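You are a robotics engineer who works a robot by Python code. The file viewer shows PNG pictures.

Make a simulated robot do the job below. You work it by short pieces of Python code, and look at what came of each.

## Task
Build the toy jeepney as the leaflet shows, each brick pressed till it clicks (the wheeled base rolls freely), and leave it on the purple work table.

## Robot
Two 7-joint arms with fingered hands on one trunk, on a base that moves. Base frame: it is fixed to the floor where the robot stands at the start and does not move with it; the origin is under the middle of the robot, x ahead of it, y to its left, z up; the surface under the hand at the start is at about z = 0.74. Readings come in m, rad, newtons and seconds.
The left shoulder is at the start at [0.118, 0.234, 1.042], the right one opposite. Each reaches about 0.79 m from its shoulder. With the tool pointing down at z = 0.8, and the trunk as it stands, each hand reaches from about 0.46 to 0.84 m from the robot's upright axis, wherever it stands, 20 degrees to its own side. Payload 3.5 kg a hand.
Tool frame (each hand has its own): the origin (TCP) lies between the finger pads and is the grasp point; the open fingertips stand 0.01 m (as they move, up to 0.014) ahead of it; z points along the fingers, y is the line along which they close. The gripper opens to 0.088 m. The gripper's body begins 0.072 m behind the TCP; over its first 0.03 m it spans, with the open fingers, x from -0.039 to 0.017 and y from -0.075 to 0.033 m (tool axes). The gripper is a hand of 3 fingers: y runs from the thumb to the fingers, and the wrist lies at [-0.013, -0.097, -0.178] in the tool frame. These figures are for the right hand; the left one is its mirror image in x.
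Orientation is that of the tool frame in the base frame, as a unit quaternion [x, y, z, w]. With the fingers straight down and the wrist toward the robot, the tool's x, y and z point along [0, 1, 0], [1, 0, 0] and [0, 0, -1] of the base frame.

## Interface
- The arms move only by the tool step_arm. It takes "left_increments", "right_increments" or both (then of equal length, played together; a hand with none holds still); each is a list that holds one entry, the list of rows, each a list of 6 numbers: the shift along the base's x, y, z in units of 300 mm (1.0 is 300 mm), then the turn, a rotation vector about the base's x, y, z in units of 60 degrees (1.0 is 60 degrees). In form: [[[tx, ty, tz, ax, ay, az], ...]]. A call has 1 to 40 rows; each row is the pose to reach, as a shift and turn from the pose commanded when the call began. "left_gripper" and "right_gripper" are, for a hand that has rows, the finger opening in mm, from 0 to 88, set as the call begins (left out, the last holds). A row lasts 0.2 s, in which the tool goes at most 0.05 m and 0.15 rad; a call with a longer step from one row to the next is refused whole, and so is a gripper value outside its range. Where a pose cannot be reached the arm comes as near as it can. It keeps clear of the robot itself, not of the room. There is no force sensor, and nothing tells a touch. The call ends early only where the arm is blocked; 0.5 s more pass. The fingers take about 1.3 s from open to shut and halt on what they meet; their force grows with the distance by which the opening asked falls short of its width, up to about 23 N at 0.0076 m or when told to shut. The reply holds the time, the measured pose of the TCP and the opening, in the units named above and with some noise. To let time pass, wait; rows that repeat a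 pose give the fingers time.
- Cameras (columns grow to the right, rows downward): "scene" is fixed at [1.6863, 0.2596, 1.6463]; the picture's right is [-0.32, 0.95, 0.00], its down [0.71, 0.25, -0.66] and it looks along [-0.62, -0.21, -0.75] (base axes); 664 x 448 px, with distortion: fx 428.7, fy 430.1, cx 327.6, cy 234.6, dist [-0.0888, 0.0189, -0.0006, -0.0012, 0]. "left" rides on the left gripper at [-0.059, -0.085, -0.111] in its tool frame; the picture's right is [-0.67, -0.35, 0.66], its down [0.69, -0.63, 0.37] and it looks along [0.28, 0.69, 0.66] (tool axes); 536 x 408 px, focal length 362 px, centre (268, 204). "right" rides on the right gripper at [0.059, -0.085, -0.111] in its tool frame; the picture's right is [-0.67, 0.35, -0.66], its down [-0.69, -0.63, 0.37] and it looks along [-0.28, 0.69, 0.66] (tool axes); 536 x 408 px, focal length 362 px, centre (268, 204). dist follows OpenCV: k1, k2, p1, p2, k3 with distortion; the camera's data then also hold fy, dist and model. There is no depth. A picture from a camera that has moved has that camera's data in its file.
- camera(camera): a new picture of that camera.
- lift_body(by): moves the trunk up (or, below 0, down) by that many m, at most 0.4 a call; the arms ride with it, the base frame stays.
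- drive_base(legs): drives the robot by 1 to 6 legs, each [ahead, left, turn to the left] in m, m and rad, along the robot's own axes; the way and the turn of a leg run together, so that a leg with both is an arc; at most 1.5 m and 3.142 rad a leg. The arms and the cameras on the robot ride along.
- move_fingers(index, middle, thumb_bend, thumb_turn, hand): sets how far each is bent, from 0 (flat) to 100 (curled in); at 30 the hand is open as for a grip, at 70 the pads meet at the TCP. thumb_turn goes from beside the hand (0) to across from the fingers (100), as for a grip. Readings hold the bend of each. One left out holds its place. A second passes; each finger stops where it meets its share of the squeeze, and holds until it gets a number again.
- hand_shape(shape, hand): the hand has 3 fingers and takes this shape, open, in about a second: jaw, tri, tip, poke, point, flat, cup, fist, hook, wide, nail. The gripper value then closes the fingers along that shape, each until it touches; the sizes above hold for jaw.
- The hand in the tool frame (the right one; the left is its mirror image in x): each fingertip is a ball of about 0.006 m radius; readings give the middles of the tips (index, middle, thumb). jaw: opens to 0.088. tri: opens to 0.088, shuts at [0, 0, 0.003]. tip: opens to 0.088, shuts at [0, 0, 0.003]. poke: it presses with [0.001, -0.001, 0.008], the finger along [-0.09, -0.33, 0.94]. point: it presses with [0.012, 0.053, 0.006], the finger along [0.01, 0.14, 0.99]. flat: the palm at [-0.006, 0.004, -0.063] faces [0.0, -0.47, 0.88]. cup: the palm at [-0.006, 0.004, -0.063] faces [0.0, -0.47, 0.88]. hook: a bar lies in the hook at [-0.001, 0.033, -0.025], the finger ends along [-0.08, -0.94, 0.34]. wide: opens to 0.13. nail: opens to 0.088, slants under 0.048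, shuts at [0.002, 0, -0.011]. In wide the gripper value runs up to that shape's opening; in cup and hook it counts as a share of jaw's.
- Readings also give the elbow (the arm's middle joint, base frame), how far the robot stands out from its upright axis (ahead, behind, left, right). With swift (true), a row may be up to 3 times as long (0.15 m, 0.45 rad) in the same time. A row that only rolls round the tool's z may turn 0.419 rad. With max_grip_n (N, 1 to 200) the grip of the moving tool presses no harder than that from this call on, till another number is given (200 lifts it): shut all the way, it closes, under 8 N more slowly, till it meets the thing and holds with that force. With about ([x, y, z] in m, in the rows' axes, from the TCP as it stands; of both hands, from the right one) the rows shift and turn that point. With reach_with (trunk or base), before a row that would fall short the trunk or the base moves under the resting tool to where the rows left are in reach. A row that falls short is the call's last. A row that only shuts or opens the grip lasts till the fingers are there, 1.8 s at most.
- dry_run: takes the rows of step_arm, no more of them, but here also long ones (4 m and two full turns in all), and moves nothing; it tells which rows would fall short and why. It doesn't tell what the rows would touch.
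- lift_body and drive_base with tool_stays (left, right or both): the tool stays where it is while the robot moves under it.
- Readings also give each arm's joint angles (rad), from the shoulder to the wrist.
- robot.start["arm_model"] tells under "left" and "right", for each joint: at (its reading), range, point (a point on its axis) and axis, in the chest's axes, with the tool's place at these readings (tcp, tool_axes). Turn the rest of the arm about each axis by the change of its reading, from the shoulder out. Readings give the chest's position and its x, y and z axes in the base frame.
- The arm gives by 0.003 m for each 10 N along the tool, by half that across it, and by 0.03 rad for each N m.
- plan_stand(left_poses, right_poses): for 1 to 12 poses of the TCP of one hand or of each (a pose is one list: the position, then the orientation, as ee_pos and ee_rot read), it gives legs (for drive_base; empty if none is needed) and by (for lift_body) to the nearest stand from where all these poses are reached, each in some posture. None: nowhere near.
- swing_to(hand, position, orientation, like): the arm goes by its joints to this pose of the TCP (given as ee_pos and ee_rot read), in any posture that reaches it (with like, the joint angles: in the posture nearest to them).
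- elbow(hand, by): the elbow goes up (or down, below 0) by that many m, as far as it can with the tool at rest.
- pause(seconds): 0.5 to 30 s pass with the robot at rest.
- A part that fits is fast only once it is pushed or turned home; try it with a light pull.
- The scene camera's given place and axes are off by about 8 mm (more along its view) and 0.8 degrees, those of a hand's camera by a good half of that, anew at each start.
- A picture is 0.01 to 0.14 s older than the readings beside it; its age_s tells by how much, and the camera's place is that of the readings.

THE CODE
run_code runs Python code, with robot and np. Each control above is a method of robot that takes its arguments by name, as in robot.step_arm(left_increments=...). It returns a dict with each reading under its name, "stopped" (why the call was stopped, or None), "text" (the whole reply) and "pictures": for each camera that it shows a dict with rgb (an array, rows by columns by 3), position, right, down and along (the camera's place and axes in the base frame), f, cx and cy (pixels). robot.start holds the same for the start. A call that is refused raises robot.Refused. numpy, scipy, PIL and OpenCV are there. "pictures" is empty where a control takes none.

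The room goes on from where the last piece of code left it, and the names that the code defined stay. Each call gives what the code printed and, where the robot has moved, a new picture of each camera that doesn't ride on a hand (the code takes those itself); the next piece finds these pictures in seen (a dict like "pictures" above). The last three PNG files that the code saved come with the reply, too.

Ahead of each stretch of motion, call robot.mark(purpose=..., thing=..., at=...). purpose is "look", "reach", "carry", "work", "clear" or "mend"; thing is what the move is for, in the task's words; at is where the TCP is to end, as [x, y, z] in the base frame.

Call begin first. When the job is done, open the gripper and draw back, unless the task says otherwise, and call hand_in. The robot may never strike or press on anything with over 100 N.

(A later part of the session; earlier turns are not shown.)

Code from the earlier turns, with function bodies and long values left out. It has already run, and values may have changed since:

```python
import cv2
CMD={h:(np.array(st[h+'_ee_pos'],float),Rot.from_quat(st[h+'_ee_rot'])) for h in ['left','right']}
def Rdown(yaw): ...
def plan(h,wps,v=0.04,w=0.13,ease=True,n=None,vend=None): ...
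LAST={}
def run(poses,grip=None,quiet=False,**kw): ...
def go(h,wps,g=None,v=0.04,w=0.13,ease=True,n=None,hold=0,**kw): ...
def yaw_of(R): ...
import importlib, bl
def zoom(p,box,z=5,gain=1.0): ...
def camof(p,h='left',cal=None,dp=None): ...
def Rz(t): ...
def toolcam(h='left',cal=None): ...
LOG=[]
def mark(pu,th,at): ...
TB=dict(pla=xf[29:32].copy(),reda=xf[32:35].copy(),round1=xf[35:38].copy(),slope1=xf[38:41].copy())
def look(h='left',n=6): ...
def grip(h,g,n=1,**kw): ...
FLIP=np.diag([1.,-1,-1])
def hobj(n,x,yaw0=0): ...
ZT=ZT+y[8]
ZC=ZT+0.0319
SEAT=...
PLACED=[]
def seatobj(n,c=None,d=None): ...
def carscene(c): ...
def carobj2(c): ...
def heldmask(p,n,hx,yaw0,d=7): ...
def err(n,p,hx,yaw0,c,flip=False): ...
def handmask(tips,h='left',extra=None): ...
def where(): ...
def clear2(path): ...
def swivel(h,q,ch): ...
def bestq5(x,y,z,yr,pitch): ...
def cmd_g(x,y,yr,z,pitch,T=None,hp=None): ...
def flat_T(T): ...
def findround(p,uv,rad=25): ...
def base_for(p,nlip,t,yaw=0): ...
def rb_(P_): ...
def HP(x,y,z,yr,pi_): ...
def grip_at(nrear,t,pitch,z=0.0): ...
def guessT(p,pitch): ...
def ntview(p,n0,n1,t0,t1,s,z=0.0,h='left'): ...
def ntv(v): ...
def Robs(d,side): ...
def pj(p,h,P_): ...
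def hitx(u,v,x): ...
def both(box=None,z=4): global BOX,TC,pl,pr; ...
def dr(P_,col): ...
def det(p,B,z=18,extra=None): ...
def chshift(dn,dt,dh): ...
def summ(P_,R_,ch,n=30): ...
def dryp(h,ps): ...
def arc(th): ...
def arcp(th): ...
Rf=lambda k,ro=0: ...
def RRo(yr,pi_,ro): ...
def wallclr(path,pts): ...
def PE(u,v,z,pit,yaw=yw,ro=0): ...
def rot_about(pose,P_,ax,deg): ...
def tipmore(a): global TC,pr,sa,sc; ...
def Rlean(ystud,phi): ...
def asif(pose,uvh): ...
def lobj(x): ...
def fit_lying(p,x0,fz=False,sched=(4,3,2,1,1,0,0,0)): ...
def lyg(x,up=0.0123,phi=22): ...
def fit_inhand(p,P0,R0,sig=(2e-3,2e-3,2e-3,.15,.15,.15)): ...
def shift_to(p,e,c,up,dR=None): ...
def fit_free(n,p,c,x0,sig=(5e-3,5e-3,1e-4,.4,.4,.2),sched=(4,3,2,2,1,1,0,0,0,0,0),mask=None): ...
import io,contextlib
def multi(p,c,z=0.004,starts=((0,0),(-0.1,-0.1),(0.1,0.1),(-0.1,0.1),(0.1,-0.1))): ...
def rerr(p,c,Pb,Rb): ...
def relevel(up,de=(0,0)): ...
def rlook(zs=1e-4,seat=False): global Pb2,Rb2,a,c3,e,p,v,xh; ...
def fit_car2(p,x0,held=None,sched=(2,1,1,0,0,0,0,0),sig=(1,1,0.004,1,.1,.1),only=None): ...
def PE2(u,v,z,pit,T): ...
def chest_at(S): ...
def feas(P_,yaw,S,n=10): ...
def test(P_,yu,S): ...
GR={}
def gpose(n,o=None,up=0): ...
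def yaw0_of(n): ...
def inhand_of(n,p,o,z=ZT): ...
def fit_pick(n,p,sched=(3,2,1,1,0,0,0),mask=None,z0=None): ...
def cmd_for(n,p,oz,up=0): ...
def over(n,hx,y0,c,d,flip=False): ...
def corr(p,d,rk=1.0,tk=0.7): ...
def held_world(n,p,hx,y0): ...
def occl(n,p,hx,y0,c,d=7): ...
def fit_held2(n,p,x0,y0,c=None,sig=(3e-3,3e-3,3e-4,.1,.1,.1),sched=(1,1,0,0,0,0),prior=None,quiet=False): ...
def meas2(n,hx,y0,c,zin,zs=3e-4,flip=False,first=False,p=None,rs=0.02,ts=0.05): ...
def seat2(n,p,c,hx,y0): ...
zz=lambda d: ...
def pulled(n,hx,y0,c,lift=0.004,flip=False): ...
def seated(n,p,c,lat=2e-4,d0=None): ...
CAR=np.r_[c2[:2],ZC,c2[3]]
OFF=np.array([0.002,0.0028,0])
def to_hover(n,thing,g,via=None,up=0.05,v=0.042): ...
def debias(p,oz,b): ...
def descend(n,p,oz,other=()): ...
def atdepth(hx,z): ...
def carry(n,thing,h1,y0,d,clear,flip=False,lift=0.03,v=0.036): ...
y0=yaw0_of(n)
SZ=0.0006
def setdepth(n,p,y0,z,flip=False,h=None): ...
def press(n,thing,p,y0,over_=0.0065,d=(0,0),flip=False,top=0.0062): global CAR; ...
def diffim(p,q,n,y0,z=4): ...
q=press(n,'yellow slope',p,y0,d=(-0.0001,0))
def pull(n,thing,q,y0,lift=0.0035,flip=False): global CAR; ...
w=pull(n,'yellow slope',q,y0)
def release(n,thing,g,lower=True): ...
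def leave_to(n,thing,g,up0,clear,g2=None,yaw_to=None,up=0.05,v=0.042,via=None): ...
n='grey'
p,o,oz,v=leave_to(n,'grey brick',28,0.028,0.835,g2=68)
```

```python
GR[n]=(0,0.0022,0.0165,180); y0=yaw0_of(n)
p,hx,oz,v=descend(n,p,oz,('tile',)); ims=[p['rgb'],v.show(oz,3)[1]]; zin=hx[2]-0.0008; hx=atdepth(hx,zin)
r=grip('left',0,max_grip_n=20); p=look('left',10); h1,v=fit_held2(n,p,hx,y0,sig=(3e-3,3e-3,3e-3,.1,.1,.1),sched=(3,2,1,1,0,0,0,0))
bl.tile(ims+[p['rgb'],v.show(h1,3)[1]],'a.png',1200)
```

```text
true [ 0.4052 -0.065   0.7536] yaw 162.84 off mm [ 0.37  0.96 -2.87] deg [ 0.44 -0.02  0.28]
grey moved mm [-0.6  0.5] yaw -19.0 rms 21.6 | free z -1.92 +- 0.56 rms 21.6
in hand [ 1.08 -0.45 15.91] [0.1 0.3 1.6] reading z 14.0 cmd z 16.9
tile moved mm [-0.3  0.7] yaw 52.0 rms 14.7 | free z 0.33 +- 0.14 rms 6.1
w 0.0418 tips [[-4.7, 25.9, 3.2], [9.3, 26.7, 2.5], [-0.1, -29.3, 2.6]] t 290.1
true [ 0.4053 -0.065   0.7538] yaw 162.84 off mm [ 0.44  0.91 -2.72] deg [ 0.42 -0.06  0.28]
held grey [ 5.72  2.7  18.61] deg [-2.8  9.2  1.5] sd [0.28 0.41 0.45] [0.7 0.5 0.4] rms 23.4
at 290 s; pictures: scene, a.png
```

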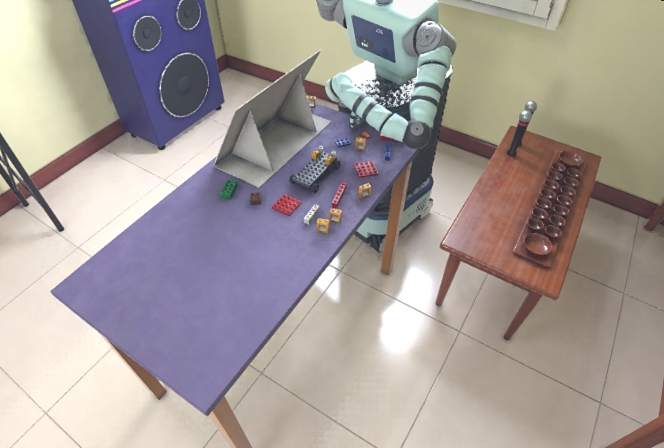

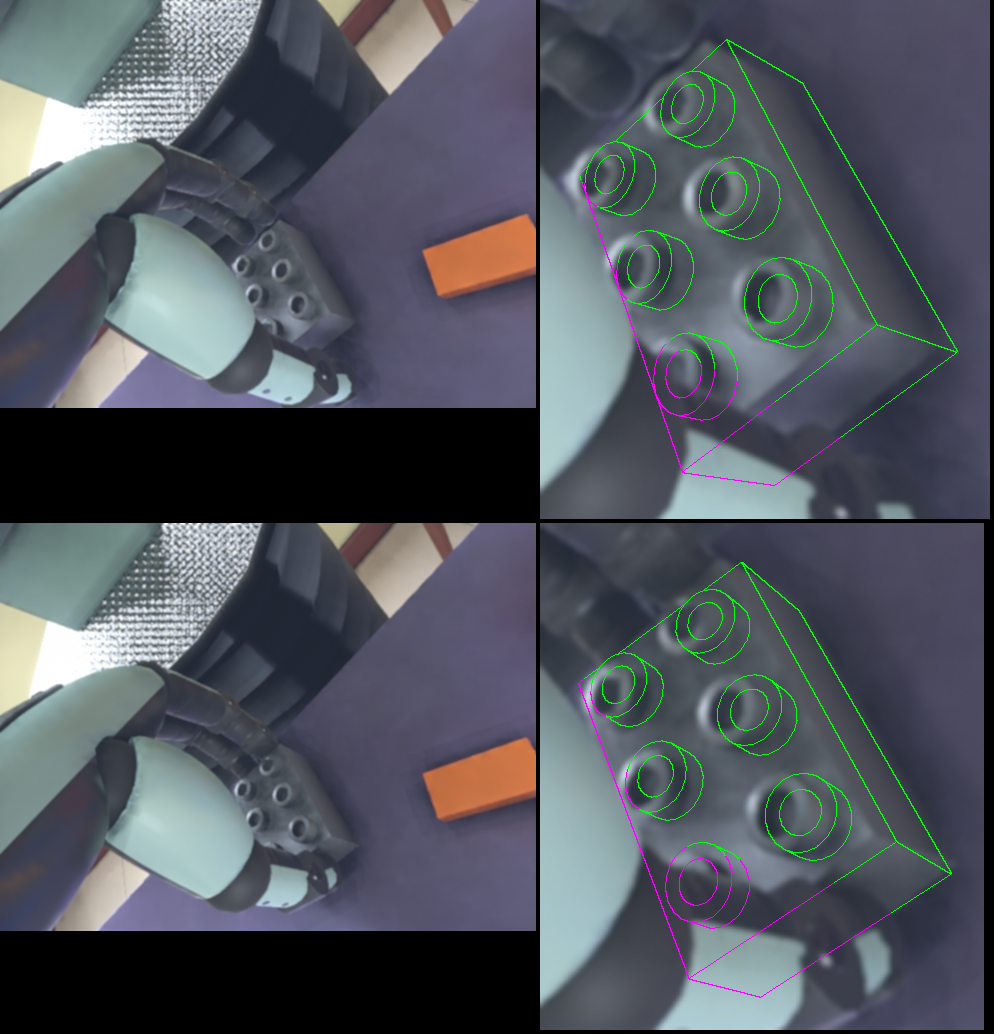

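```python
def multi_held(n,p,x0,y0,c=None,dz=(-0.003,-0.0015,0,0.0015),dxy=((0,0),),sig=(3e-3,3e-3,3e-3,.04,.04,.06),show=3):
    R_=[]
    for z in dz:
        for dx,dy in dxy:
            x,v=fit_held2(n,p,np.array(x0)+[dx,dy,z,0,0,0],y0,c,sig=sig,sched=(1,1,0,0,0,0,0,0),quiet=True); R_.append((v.rms,x,v))
    R_.sort(key=lambda t:t[0])
    for r_,x,v in R_[:show]: print('  rms %.1f'%r_,(x[:3]*1e3).round(2),np.degrees(x[3:]).round(1))
    return R_[0][1],R_[0][2]
h1,v=multi_held(n,p,[0.002,-0.0005,0.014,0,0,0],y0,dxy=((0,0),(0,-0.001),(-0.001,0)))
p_open=LOG[-2]; h0,v0=multi_held(n,p_open,[0.002,-0.0005,0.014,0,0,0],y0)
bl.tile([*v.show(h1,4)],'a.png',1400)
```

```text
rms 17.7 [ 3.5  -0.27 15.01] [0.5 2.  0. ]
  rms 17.7 [ 3.56 -0.24 15.07] [ 0.5  2.1 -0. ]
  rms 17.7 [ 3.55 -0.1  15.21] [ 0.5  1.9 -0.1]
  rms 17.5 [ 3.4   0.64 15.  ] [-0.2  1.6  0.4]
  rms 17.6 [ 3.42  0.52 14.86] [-0.1  1.8  0.4]
  rms 17.6 [ 3.55  0.71 15.08] [-0.2  1.8  0.4]
at 290 s; pictures: a.png
```

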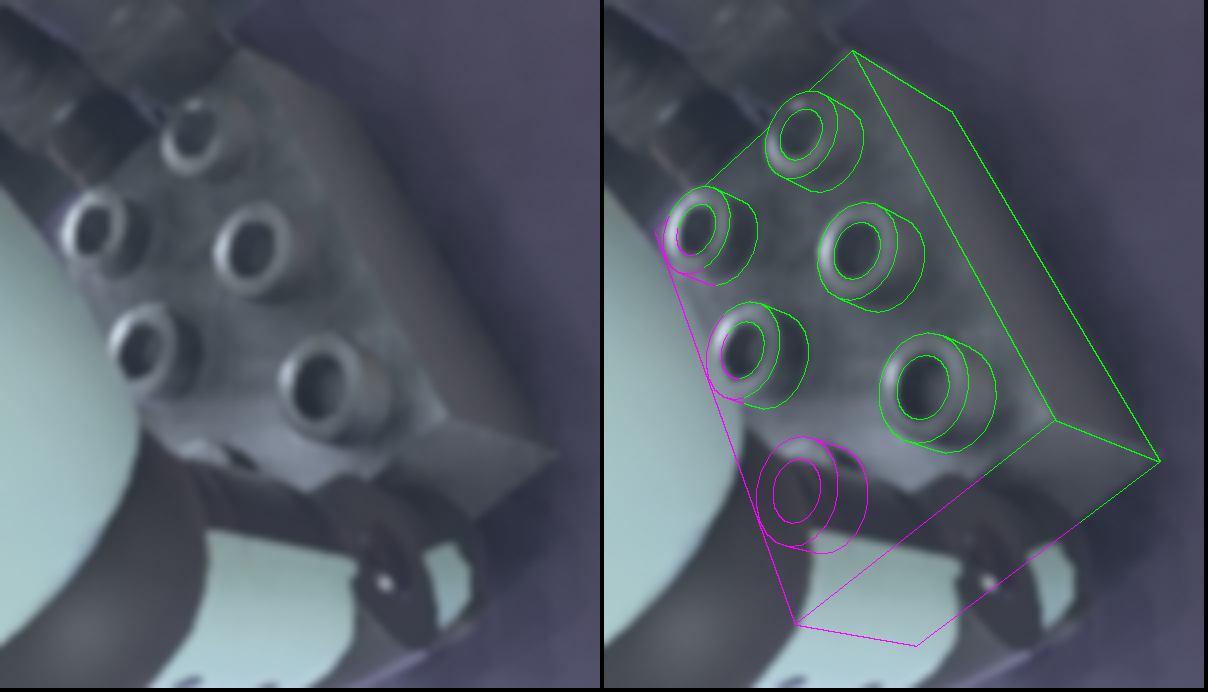

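```python
lev=cv2.Rodrigues((p['R'].as_matrix().T@Rz(np.radians(yaw_of(p['R'])-180)))@(FLIP@Rz(np.radians(y0))).T)[0].ravel(); print(np.degrees(lev))
h1,v=multi_held(n,p,np.r_[0.0028,-0.0005,0.0145,lev[:2],0],y0,dz=(-0.001,0,0.001),sig=(3e-3,3e-3,3e-3,.002,.002,.06))
OFF=np.array([0.0013,0.0012,0]); flip=True
g=over(n,h1,y0,CAR,[0,0,0.027],flip); print(yaw_of(g[1]),yaw_of(over(n,h1,y0,CAR,[0,0,0.027],False)[1]))
```

```text
[ 0.0482  0.2969 -0.0001]
  rms 17.4 [ 3.03  0.19 15.47] [0.1 0.3 0.1]
  rms 17.4 [ 3.04  0.2  15.49] [0.1 0.4 0.1]
  rms 17.4 [ 3.05  0.22 15.51] [0.1 0.4 0.1]
167.2522837987153 -12.747716201284707
at 290 s; pictures: none, as the robot has not moved
```

```python
zin=0.0146; h1=atdepth(h1,zin); flip=False
g=over(n,h1,y0,CAR,[0,0,0.027]); Rm_=Rdown(-105); LAST['RV']=(Rm_*CMD['left'][1].inv()).as_rotvec()+(g[1]*Rm_.inv()).as_rotvec(); print(np.degrees(LAST['RV']))
carry(n,'grey brick',h1,y0,[0,0,0.027],ZC+0.042)
p=meas2(n,h1,y0,CAR,zin,zs=1e-4,first=True,rs=0.01); hf,_=fit_held2(n,p,p['hx'],y0,p['car'],sig=(3e-3,3e-3,3e-3,.04,.04,.04),sched=(0,)*7)
bl.tile([p['rgb'],p['v'].show(p['hx'],3)[1],p['vc'].show(p['car'],2)[1]],'a.png',1700)
```

```text
[ -0.149    0.381  184.6963]
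25 left hand would fall short: row 24, 25 (row 24: joint 5 at its end (1 is at the shoulder); short by 0.01 m and 3.299 rad; another posture of the arm reaches the last pose; with reach_with the robot looks for a place from which the
Traceback (most recent call last):
  File "code206", line 3, in <module>
    carry(n,'grey brick',h1,y0,[0,0,0.027],ZC+0.042)
    ~~~~~^^^^^^^^^^^^^^^^^^^^^^^^^^^^^^^^^^^^^^^^^^^
  File "code199", line 17, in carry
    if 'every' not in t: raise SystemExit
                         ^^^^^^^^^^^^^^^^
SystemExit
at 290 s; pictures: scene
```

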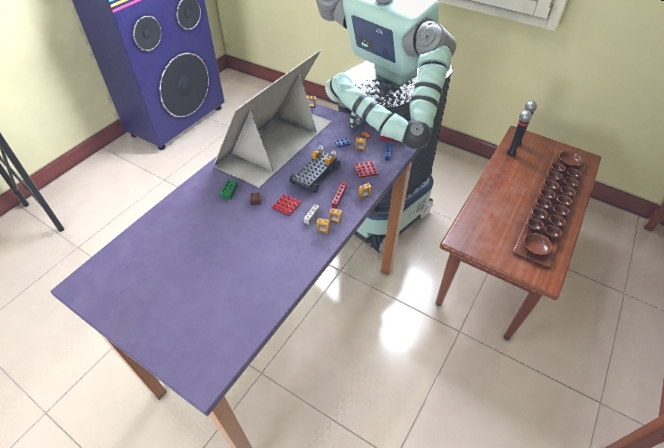

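```python
def rows(h,poses):
    p0,R0_=CMD[h]; out=[]; prev=np.zeros(3)
    for p_,R in poses:
        w=(R*R0_.inv()).as_rotvec(); m=np.linalg.norm(w)
        if m>1e-6:
            w2=w*(1-2*np.pi/m)
            if np.linalg.norm(w2-prev)<np.linalg.norm(w-prev): w=w2
        prev=w; out.append([*map(float,(p_-p0)/0.3),*map(float,w/(np.pi/3))])
    return out
LAST['RV']=(Rm_*CMD['left'][1].inv()).as_rotvec()+(g[1]*Rm_.inv()).as_rotvec()
carry(n,'grey brick',h1,y0,[0,0,0.027],ZC+0.042)
p=meas2(n,h1,y0,CAR,zin,zs=1e-4,first=True,rs=0.01); hf,_=fit_held2(n,p,p['hx'],y0,p['car'],sig=(3e-3,3e-3,3e-3,.04,.04,.04),sched=(0,)*7)
bl.tile([p['rgb'],p['v'].show(p['hx'],3)[1],p['vc'].show(p['car'],2)[1]],'a.png',1700)
```

```text
25 every row is in reach
0.0381 [1.077, 0.85, -0.73, 2.115, 1.377, -2.251, 2.155] None
true [ 0.6556 -0.1049  0.8119] yaw -12.69 off mm [ 1.71  1.7  -1.18] deg [-0.11  0.07  0.05]
car [ 709.55 -116.83  772.1 ] [167.1    0.34  -0.06] rms 31.3
held grey [ 2.48 -0.49 14.7 ] deg [-0.2  0.9 -1.8] sd [0.08 0.12 0.09] [0.3 0.2 0.2] rms 14.6
with old grip: off seat (car axes) mm [-0.4  -1.92 25.18] deg [-0.2  0.   0.1]
off seat (car axes) mm [-0.26 -1.78 25.08] deg [-0.8  0.3  2. ]
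held grey [ 2.8  -0.   15.51] deg [-0.2  0.9 -2. ] sd [0.1  0.18 0.23] [0.3 0.3 0.2] rms 14.4
at 296 s; pictures: scene, a.png
```

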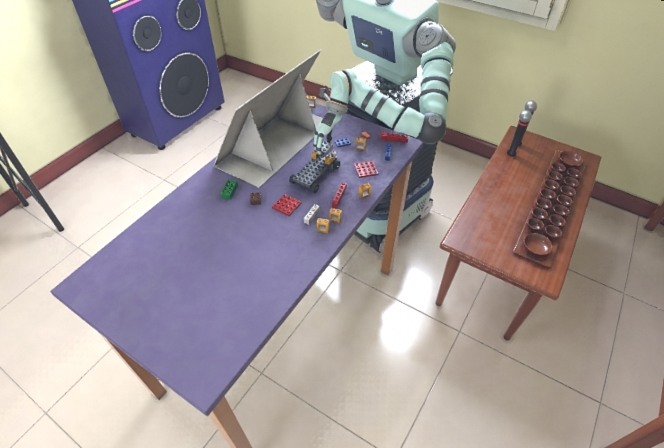

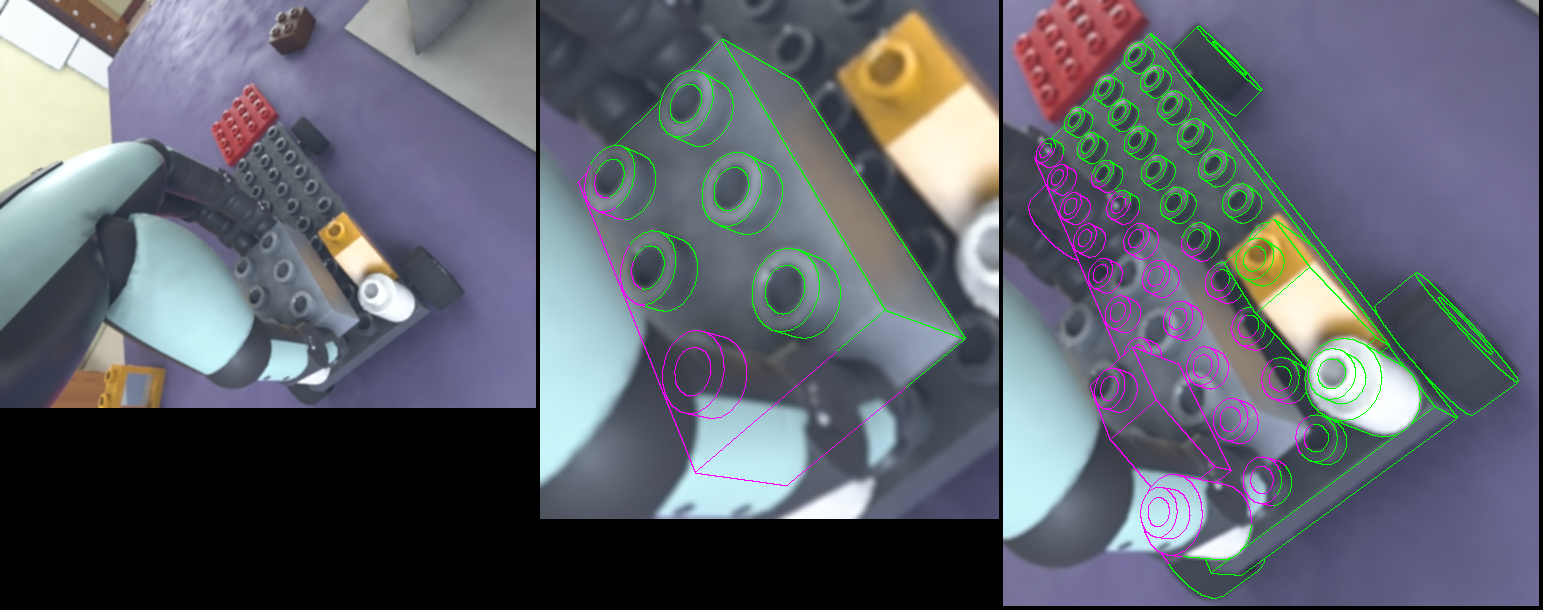

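```python
c2,vc=fit_car2(p,p['car'],(n,p['hx'],y0),sched=(1,1,0,0,0,0,0,0),sig=(1,1,0.003,1,.05,.05))
c3,vc3=fit_car2(p,c2,(n,p['hx'],y0),sched=(0,0,0,0,0,0),sig=(1,1,0.003,1,.05,.05),only=['car'])
for k in ('slope1','round2'): d,v=seated(k,p,c2); d2,v2=seated(k,p,c2,5e-3)
cam=camof(p); v=bl.View(p['rgb'],lambda d:(cam,carscene(c2)),handmask(p['tips']),1.1,only=['slope1','round2'])
bl.tile([*v.show(np.zeros(6),6)],'a.png',1700)
```

```text
car [ 709.38 -116.93  772.36] [167.35  -0.18  -0.23] rms 28.2
car [ 709.54 -116.91  772.09] [167.33   0.03  -0.09] rms 19.1
seated slope1 [-0.14 -0.03  0.91] [-4.4  0.7 -0. ] sd [0.18 0.1  0.29] rms 40.6
seated slope1 [-3.03 -0.88 -2.38] [-4.4  2.8 -0.2] sd [0.28 0.12 0.41] rms 41.8
seated round2 [-0.12 -0.   -0.15] [-0.1  1.1  0. ] sd [0.11 0.07 0.25] rms 21.1
seated round2 [-0.71 -0.33 -1.88] [0.2 0.4 0. ] sd [0.14 0.1  0.42] rms 20.2
at 296 s; pictures: a.png
```

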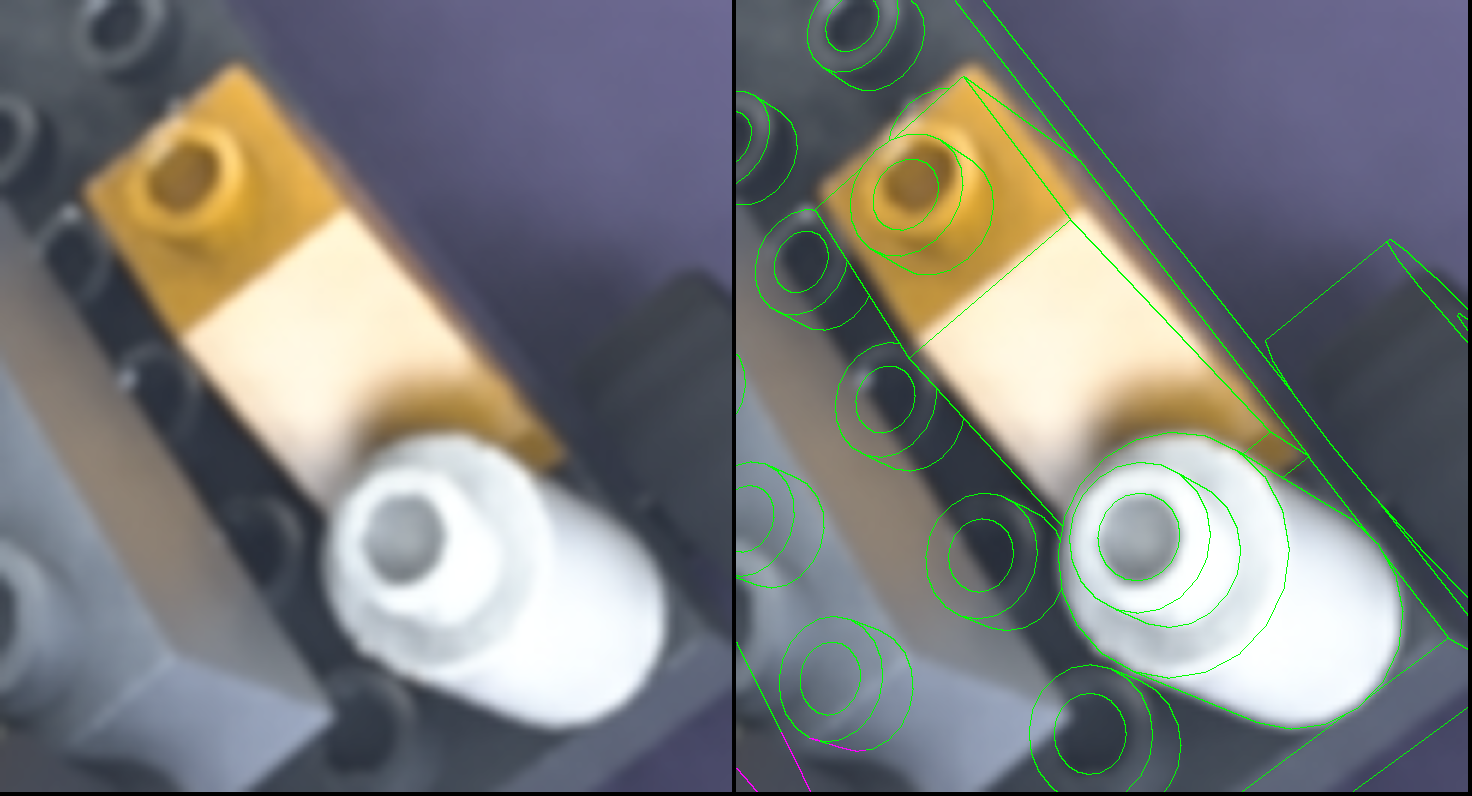

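```python
import inspect, time
print(n,y0,CAR,SEAT)
print(GR)
p=meas2(n,p['hx'],y0,c2,0.0146,first=True)
from PIL import Image
def overlay(p,objs,roi=None,z=4,cam=None):
    cam=cam or camof(p)
    roi=roi or bl.roi_of(cam,objs,12)
    im=zoom(p,roi,z).copy(); lab=bl.render(cam,objs,roi,{},z); e=np.zeros(lab.shape,bool); e[1:]|=lab[1:]!=lab[:-1]; e[:,1:]|=lab[:,1:]!=lab[:,:-1]; im2=im.copy(); im2[e]=(0,255,0); return im,im2
c=p['car']; objs=[seatobj(k,c) for k in PLACED]
a_,b_=overlay(p,objs,z=5)
print(a_.shape)
Image.fromarray(np.vstack([a_,b_])).save('o.png'); Image.fromarray(zoom(p,(0,0,536,408),2)).save('full.png')
```

```text
grey 90.0 [ 0.7101 -0.1153  0.7715  2.9178] {'round1': (0.072, -0.024, 0, 0), 'round2': (0.072, 0.024, 0, 0), 'slope1': (0.048, 0.024, 0, 0), 'slope2': (0.048, -0.024, 0, 0), 'grey': (0.056, 0, 0, 0), 'blue': (0.024, 0, 0, 90), 'reda': (-0.032, 0.024, 0, 0), 'redb': (-0.032, -0.024, 0, 0), 'bplate': (0.056, 0, 0.0192, 0), 'tile': (0.072, 0, 0.025599999999999998, 90), 'screen': (0.024, 0, 0.0192, 90), 'pla': (-0.048, 0, 0.0576, 0), 'plb': (0.016, 0, 0.0576, 0), 'green': (-0.032, 0, 0.06399999999999999, 0), 'brown': (-0.032, 0, 0.0832, 0), 'white': (0.024, 0, 0.06399999999999999, 90), 'w1': (-0.016, 0.024, 0.0192, 0), 'w2': (-0.064, 0.024, 0.0192, 0), 'w3': (-0.016, -0.024, 0.0192, 0), 'w4': (-0.064, -0.024, 0.0192, 0)}
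{'slope1': (-0.0025, 0, 0.0148, 90), 'slope2': (-0.0025, 0, 0.0148, 90), 'grey': (0, 0.0022, 0.0165, 180)}
true [ 0.6556 -0.1049  0.8119] yaw -12.69 off mm [ 1.71  1.7  -1.18] deg [-0.11  0.07  0.05]
car [ 709.14 -117.06  772.69] [167.54  -0.35  -0.46] rms 27.0
held grey [ 2.7  -0.27 15.11] deg [-0.1  1.1 -2.1] sd [0.09 0.14 0.16] [0.3 0.2 0.2] rms 14.4
with old grip: off seat (car axes) mm [-0.46 -2.82 24.07] deg [-0.1  0.6  1.5]
off seat (car axes) mm [-0.68 -3.03 23.66] deg [-0.2  0.6  1.9]
(975, 955, 3)
at 296 s; pictures: o.png, full.png
```

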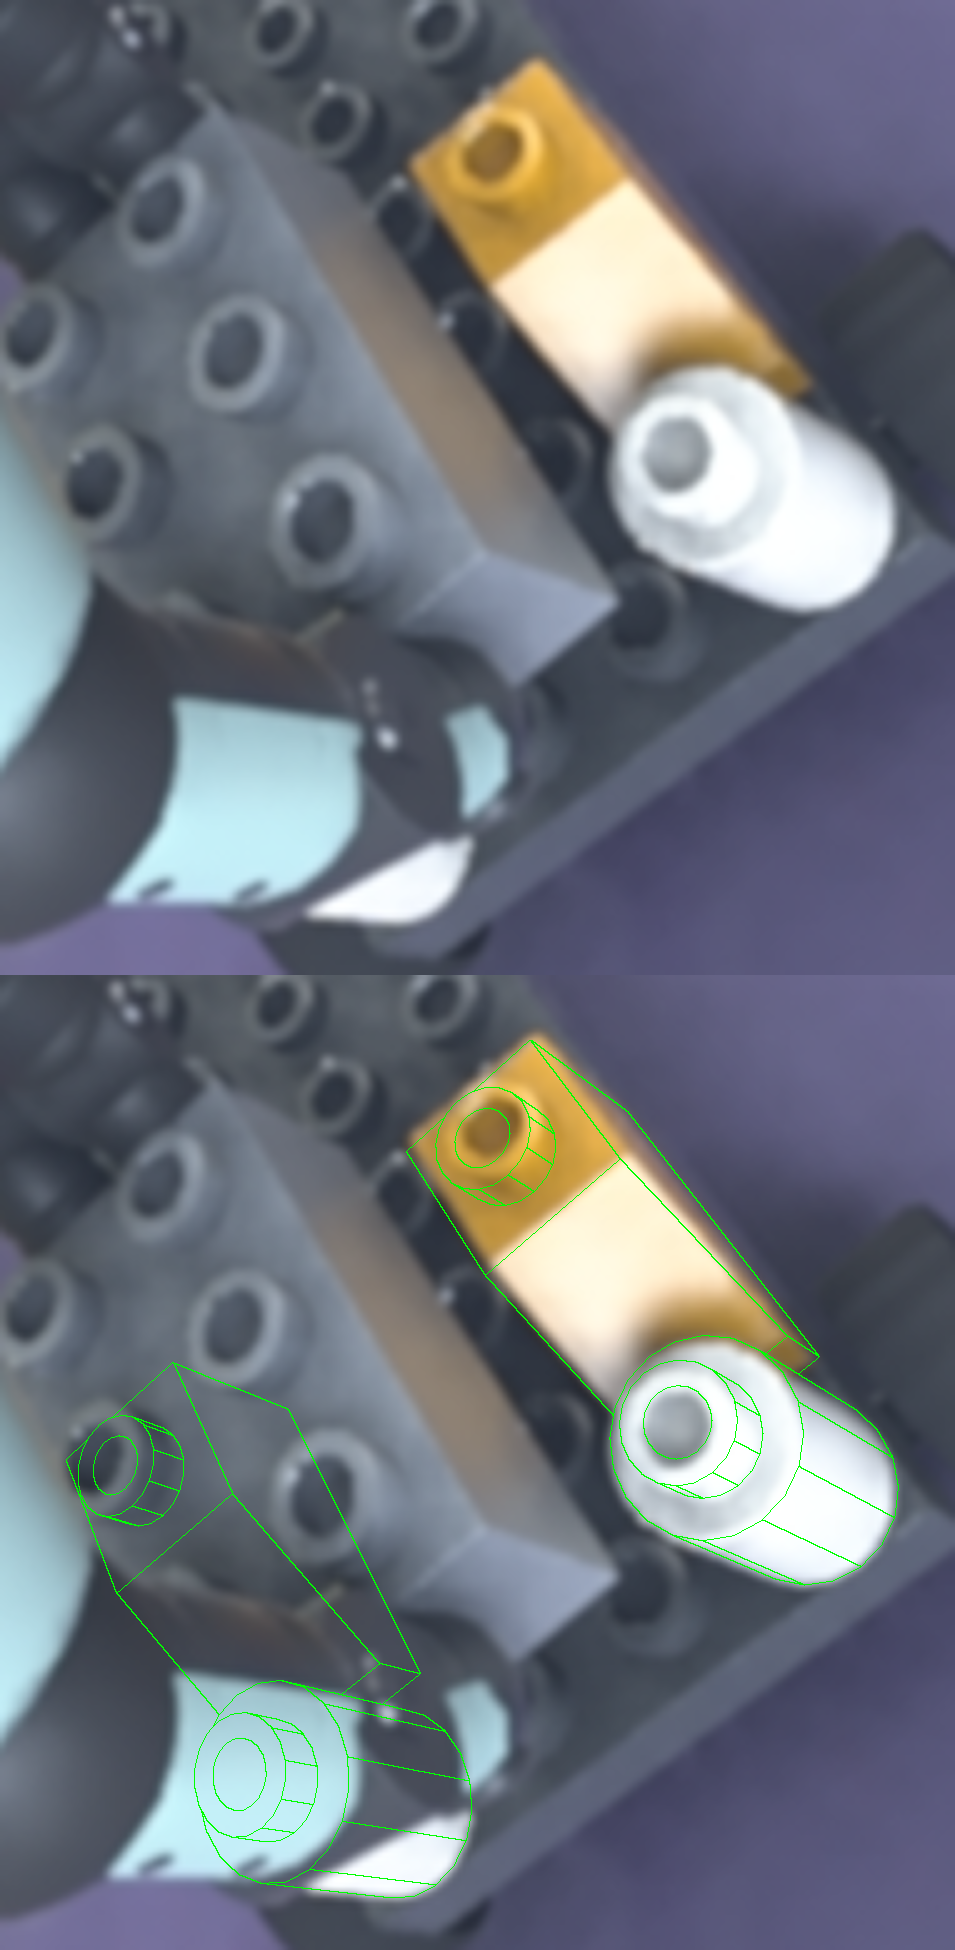

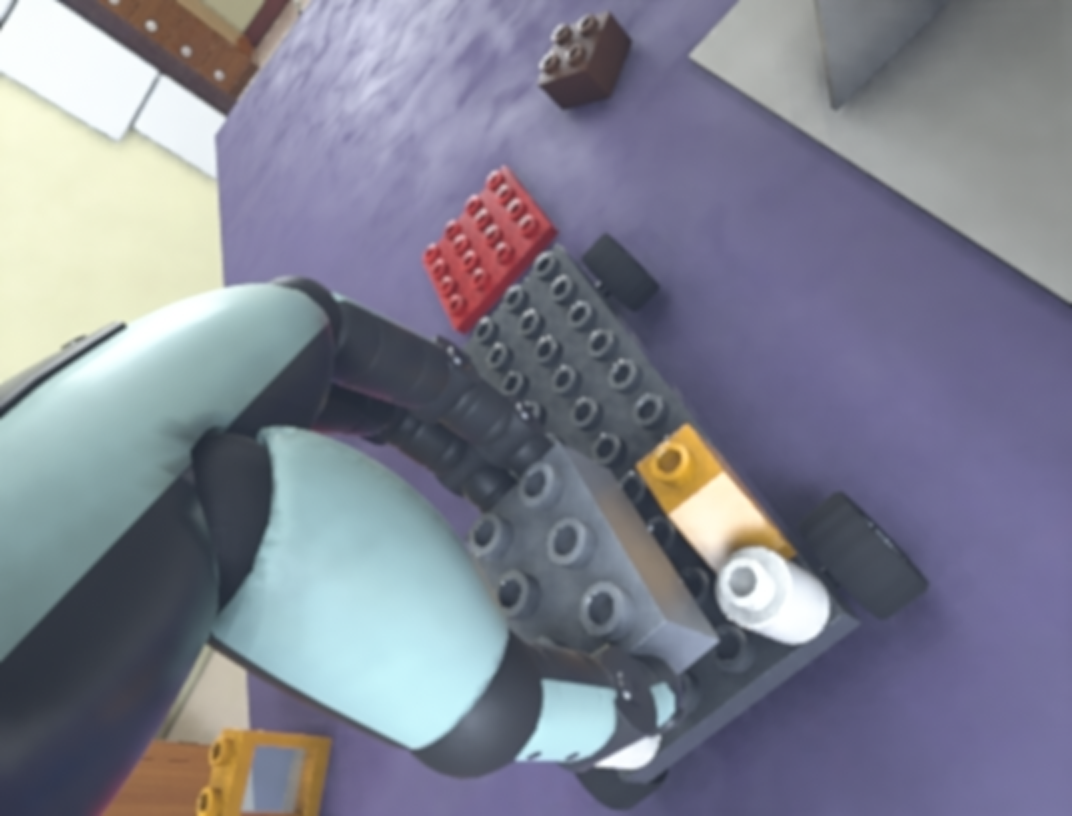

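```python
c=p['car']
c3,vc=fit_car2(p,c,(n,p['hx'],y0),sched=(2,1,1,1,0,0,0,0,0,0,0,0),sig=(1,1,0.004,1,.1,.1))
objs=carscene(c3)
a_,b_=overlay(p,objs,roi=(220,105,470,400),z=5)
Image.fromarray(b_).save('o.png')
d,v=seated('slope1',p,c3,lat=5e-4)
d,v=seated('round2',p,c3,lat=5e-4)
```

```text
car [ 709.11 -117.05  772.78] [167.53  -0.46  -0.51] rms 27.0
seated slope1 [-0.33 -0.3   0.29] [-4.   0.9 -0.2] sd [0.38 0.12 0.42] rms 39.8
seated round2 [-0.6  -0.5  -1.63] [0.5 1.  0. ] sd [0.13 0.08 0.32] rms 20.9
at 296 s; pictures: o.png
```

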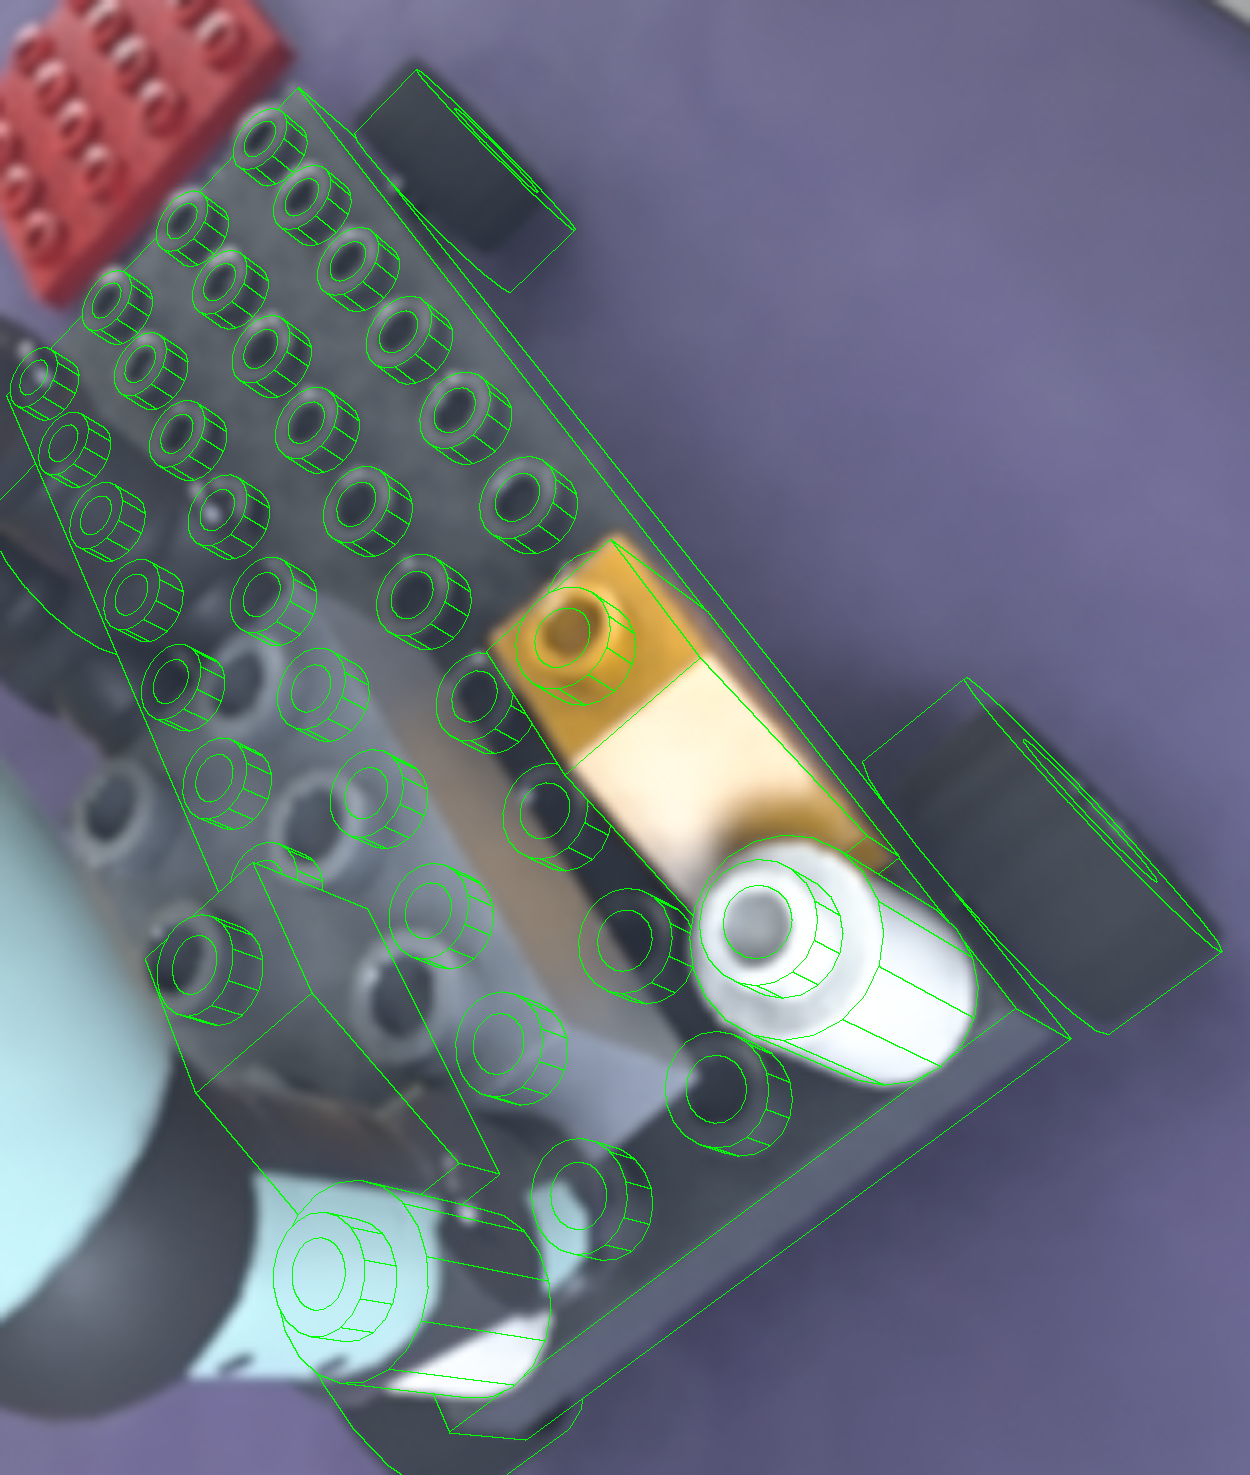

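```python
setdepth(n,p,y0,0.0146)
g=corr(p,[0,-0.0003,0.0208]); mark('carry','grey 2x3 brick',g[0]); r=go('left',[g],n=2,quiet=True)
p=meas2(n,p['hx'],y0,np.r_[p['car'][:2],ZC,p['car'][3]],0.0146,first=True)
c3,vc=fit_car2(p,p['car'],(n,p['hx'],y0),sched=(1,1,0,0,0,0,0,0),sig=(1,1,0.004,1,.1,.1))
err(n,p,p['hx'],y0,c3)
a_,b_=overlay(p,carscene(c3)[1:],roi=(220,190,440,390),z=5)
ims=diffim(p,p,n,y0,5)
Image.fromarray(b_).save('o.png'); Image.fromarray(ims[0]).save('h.png')
```

```text
off seat (car axes) mm [-0.36 -2.79 24.17] deg [-0.2  0.6  1.9]
true [ 0.656  -0.1081  0.807 ] yaw -14.58 off mm [ 2.94  0.86 -2.77] deg [-0.1  -0.35  0.06]
car [ 709.56 -117.48  772.18] [167.21   0.69  -0.61] rms 28.8
held grey [ 2.86 -0.27 15.02] deg [-0.2  1.  -1.8] sd [0.12 0.17 0.19] [0.3 0.3 0.2] rms 16.2
with old grip: off seat (car axes) mm [-0.98  0.62 19.59] deg [-1.2  0.8  0.3]
off seat (car axes) mm [-1.31  0.22 19.18] deg [-1.1  0.9  0. ]
car [ 710.9  -117.41  770.95] [167.06   0.87  -0.42] rms 28.6
off seat (car axes) mm [-0.06  0.8  20.57] deg [-1.3  0.7  0.2]
at 296 s; pictures: scene, o.png, h.png
```

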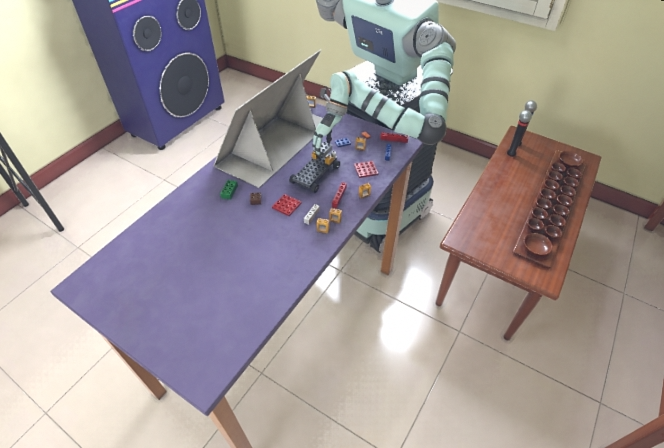

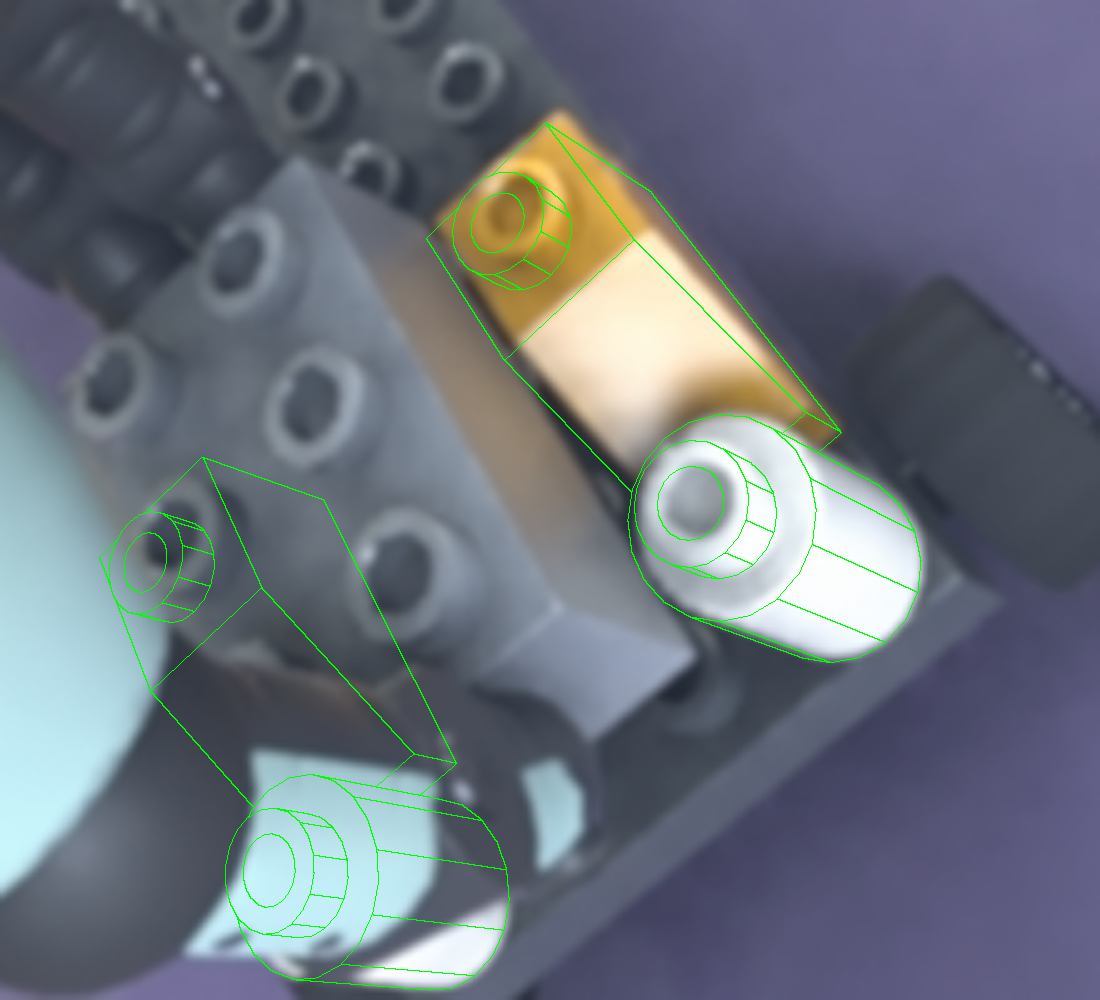

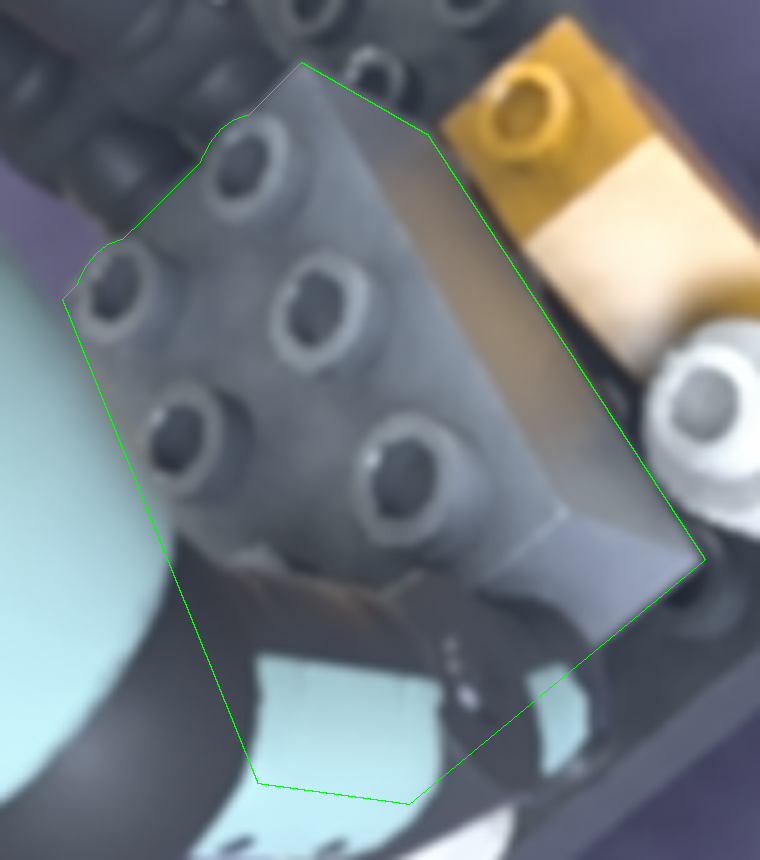

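```python
DEV={}
def carscene(c): return [carobj2(c)]+[seatobj(n,c,DEV.get(n)) for n in PLACED]
def joint(p,x0,k,held,d0=None,sched=(1,1,0,0,0,0,0,0,0,0),sig=(1,1,0.003,1,.02,.02),dsig=(5e-4,5e-4,2e-3,.1,.05,.03)):
    cam=camof(p); m=handmask(p['tips'],'left',p.get('xm'))
    if held: m&=heldmask(p,*held)
    f=lambda x:(cam,[carobj2(x[:6])]+[seatobj(j,x[:6],x[6:] if j==k else DEV.get(j)) for j in PLACED])
    v=bl.View(p['rgb'],f,m,1.1); x0=np.r_[x0,np.zeros(6) if d0 is None else d0]; pr=x0.copy(); pr[6:]=0; pr[4:6]=0
    o,sd=bl.solve([v],x0,[3e-4]*3+[0.005]*3+[2e-4]*3+[0.01]*3,(pr,np.r_[sig,dsig]),sched)
    print('car',(o[:3]*1e3).round(2),np.degrees(o[3:6]).round(2),k,(o[6:9]*1e3).round(2),np.degrees(o[9:]).round(1),'rms',round(v.rms,1)); return o,v
for dz in (-0.001,0.0,0.001):
    o,v=joint(p,np.r_[0.7096,-0.1172,ZC+dz,np.radians(167.3),0,0],'slope1',(n,p['hx'],y0),d0=np.array([0,0,0.0005,np.radians(-4),0,0]),sched=(2,1,1,0,0,0,0,0,0,0))
    err(n,p,p['hx'],y0,o[:6])
DEV['slope1']=o[6:]
a_,b_=overlay(p,carscene(o[:6]),roi=(220,130,470,400),z=5)
Image.fromarray(b_).save('o.png')
```

```text
car [ 710.76 -117.4   771.  ] [167.02   0.56  -0.17] slope1 [-0.5  -0.05  0.03] [-5.2 -0.5  0.4] rms 25.0
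off seat (car axes) mm [-0.3   0.71 20.78] deg [-1.   0.4  0.2]
car [ 711.15 -117.4   770.59] [166.99   0.74  -0.09] slope1 [-0.83 -0.23 -0.34] [-5.8 -0.   0.2] rms 24.8
off seat (car axes) mm [ 0.05  0.9  21.26] deg [-1.2  0.3  0.2]
car [ 711.28 -117.39  770.42] [167.     0.87  -0.04] slope1 [-0.55 -0.14  0.18] [-6.   0.3  0.4] rms 24.9
off seat (car axes) mm [ 0.16  0.98 21.48] deg [-1.3  0.3  0.2]
at 296 s; pictures: o.png
```

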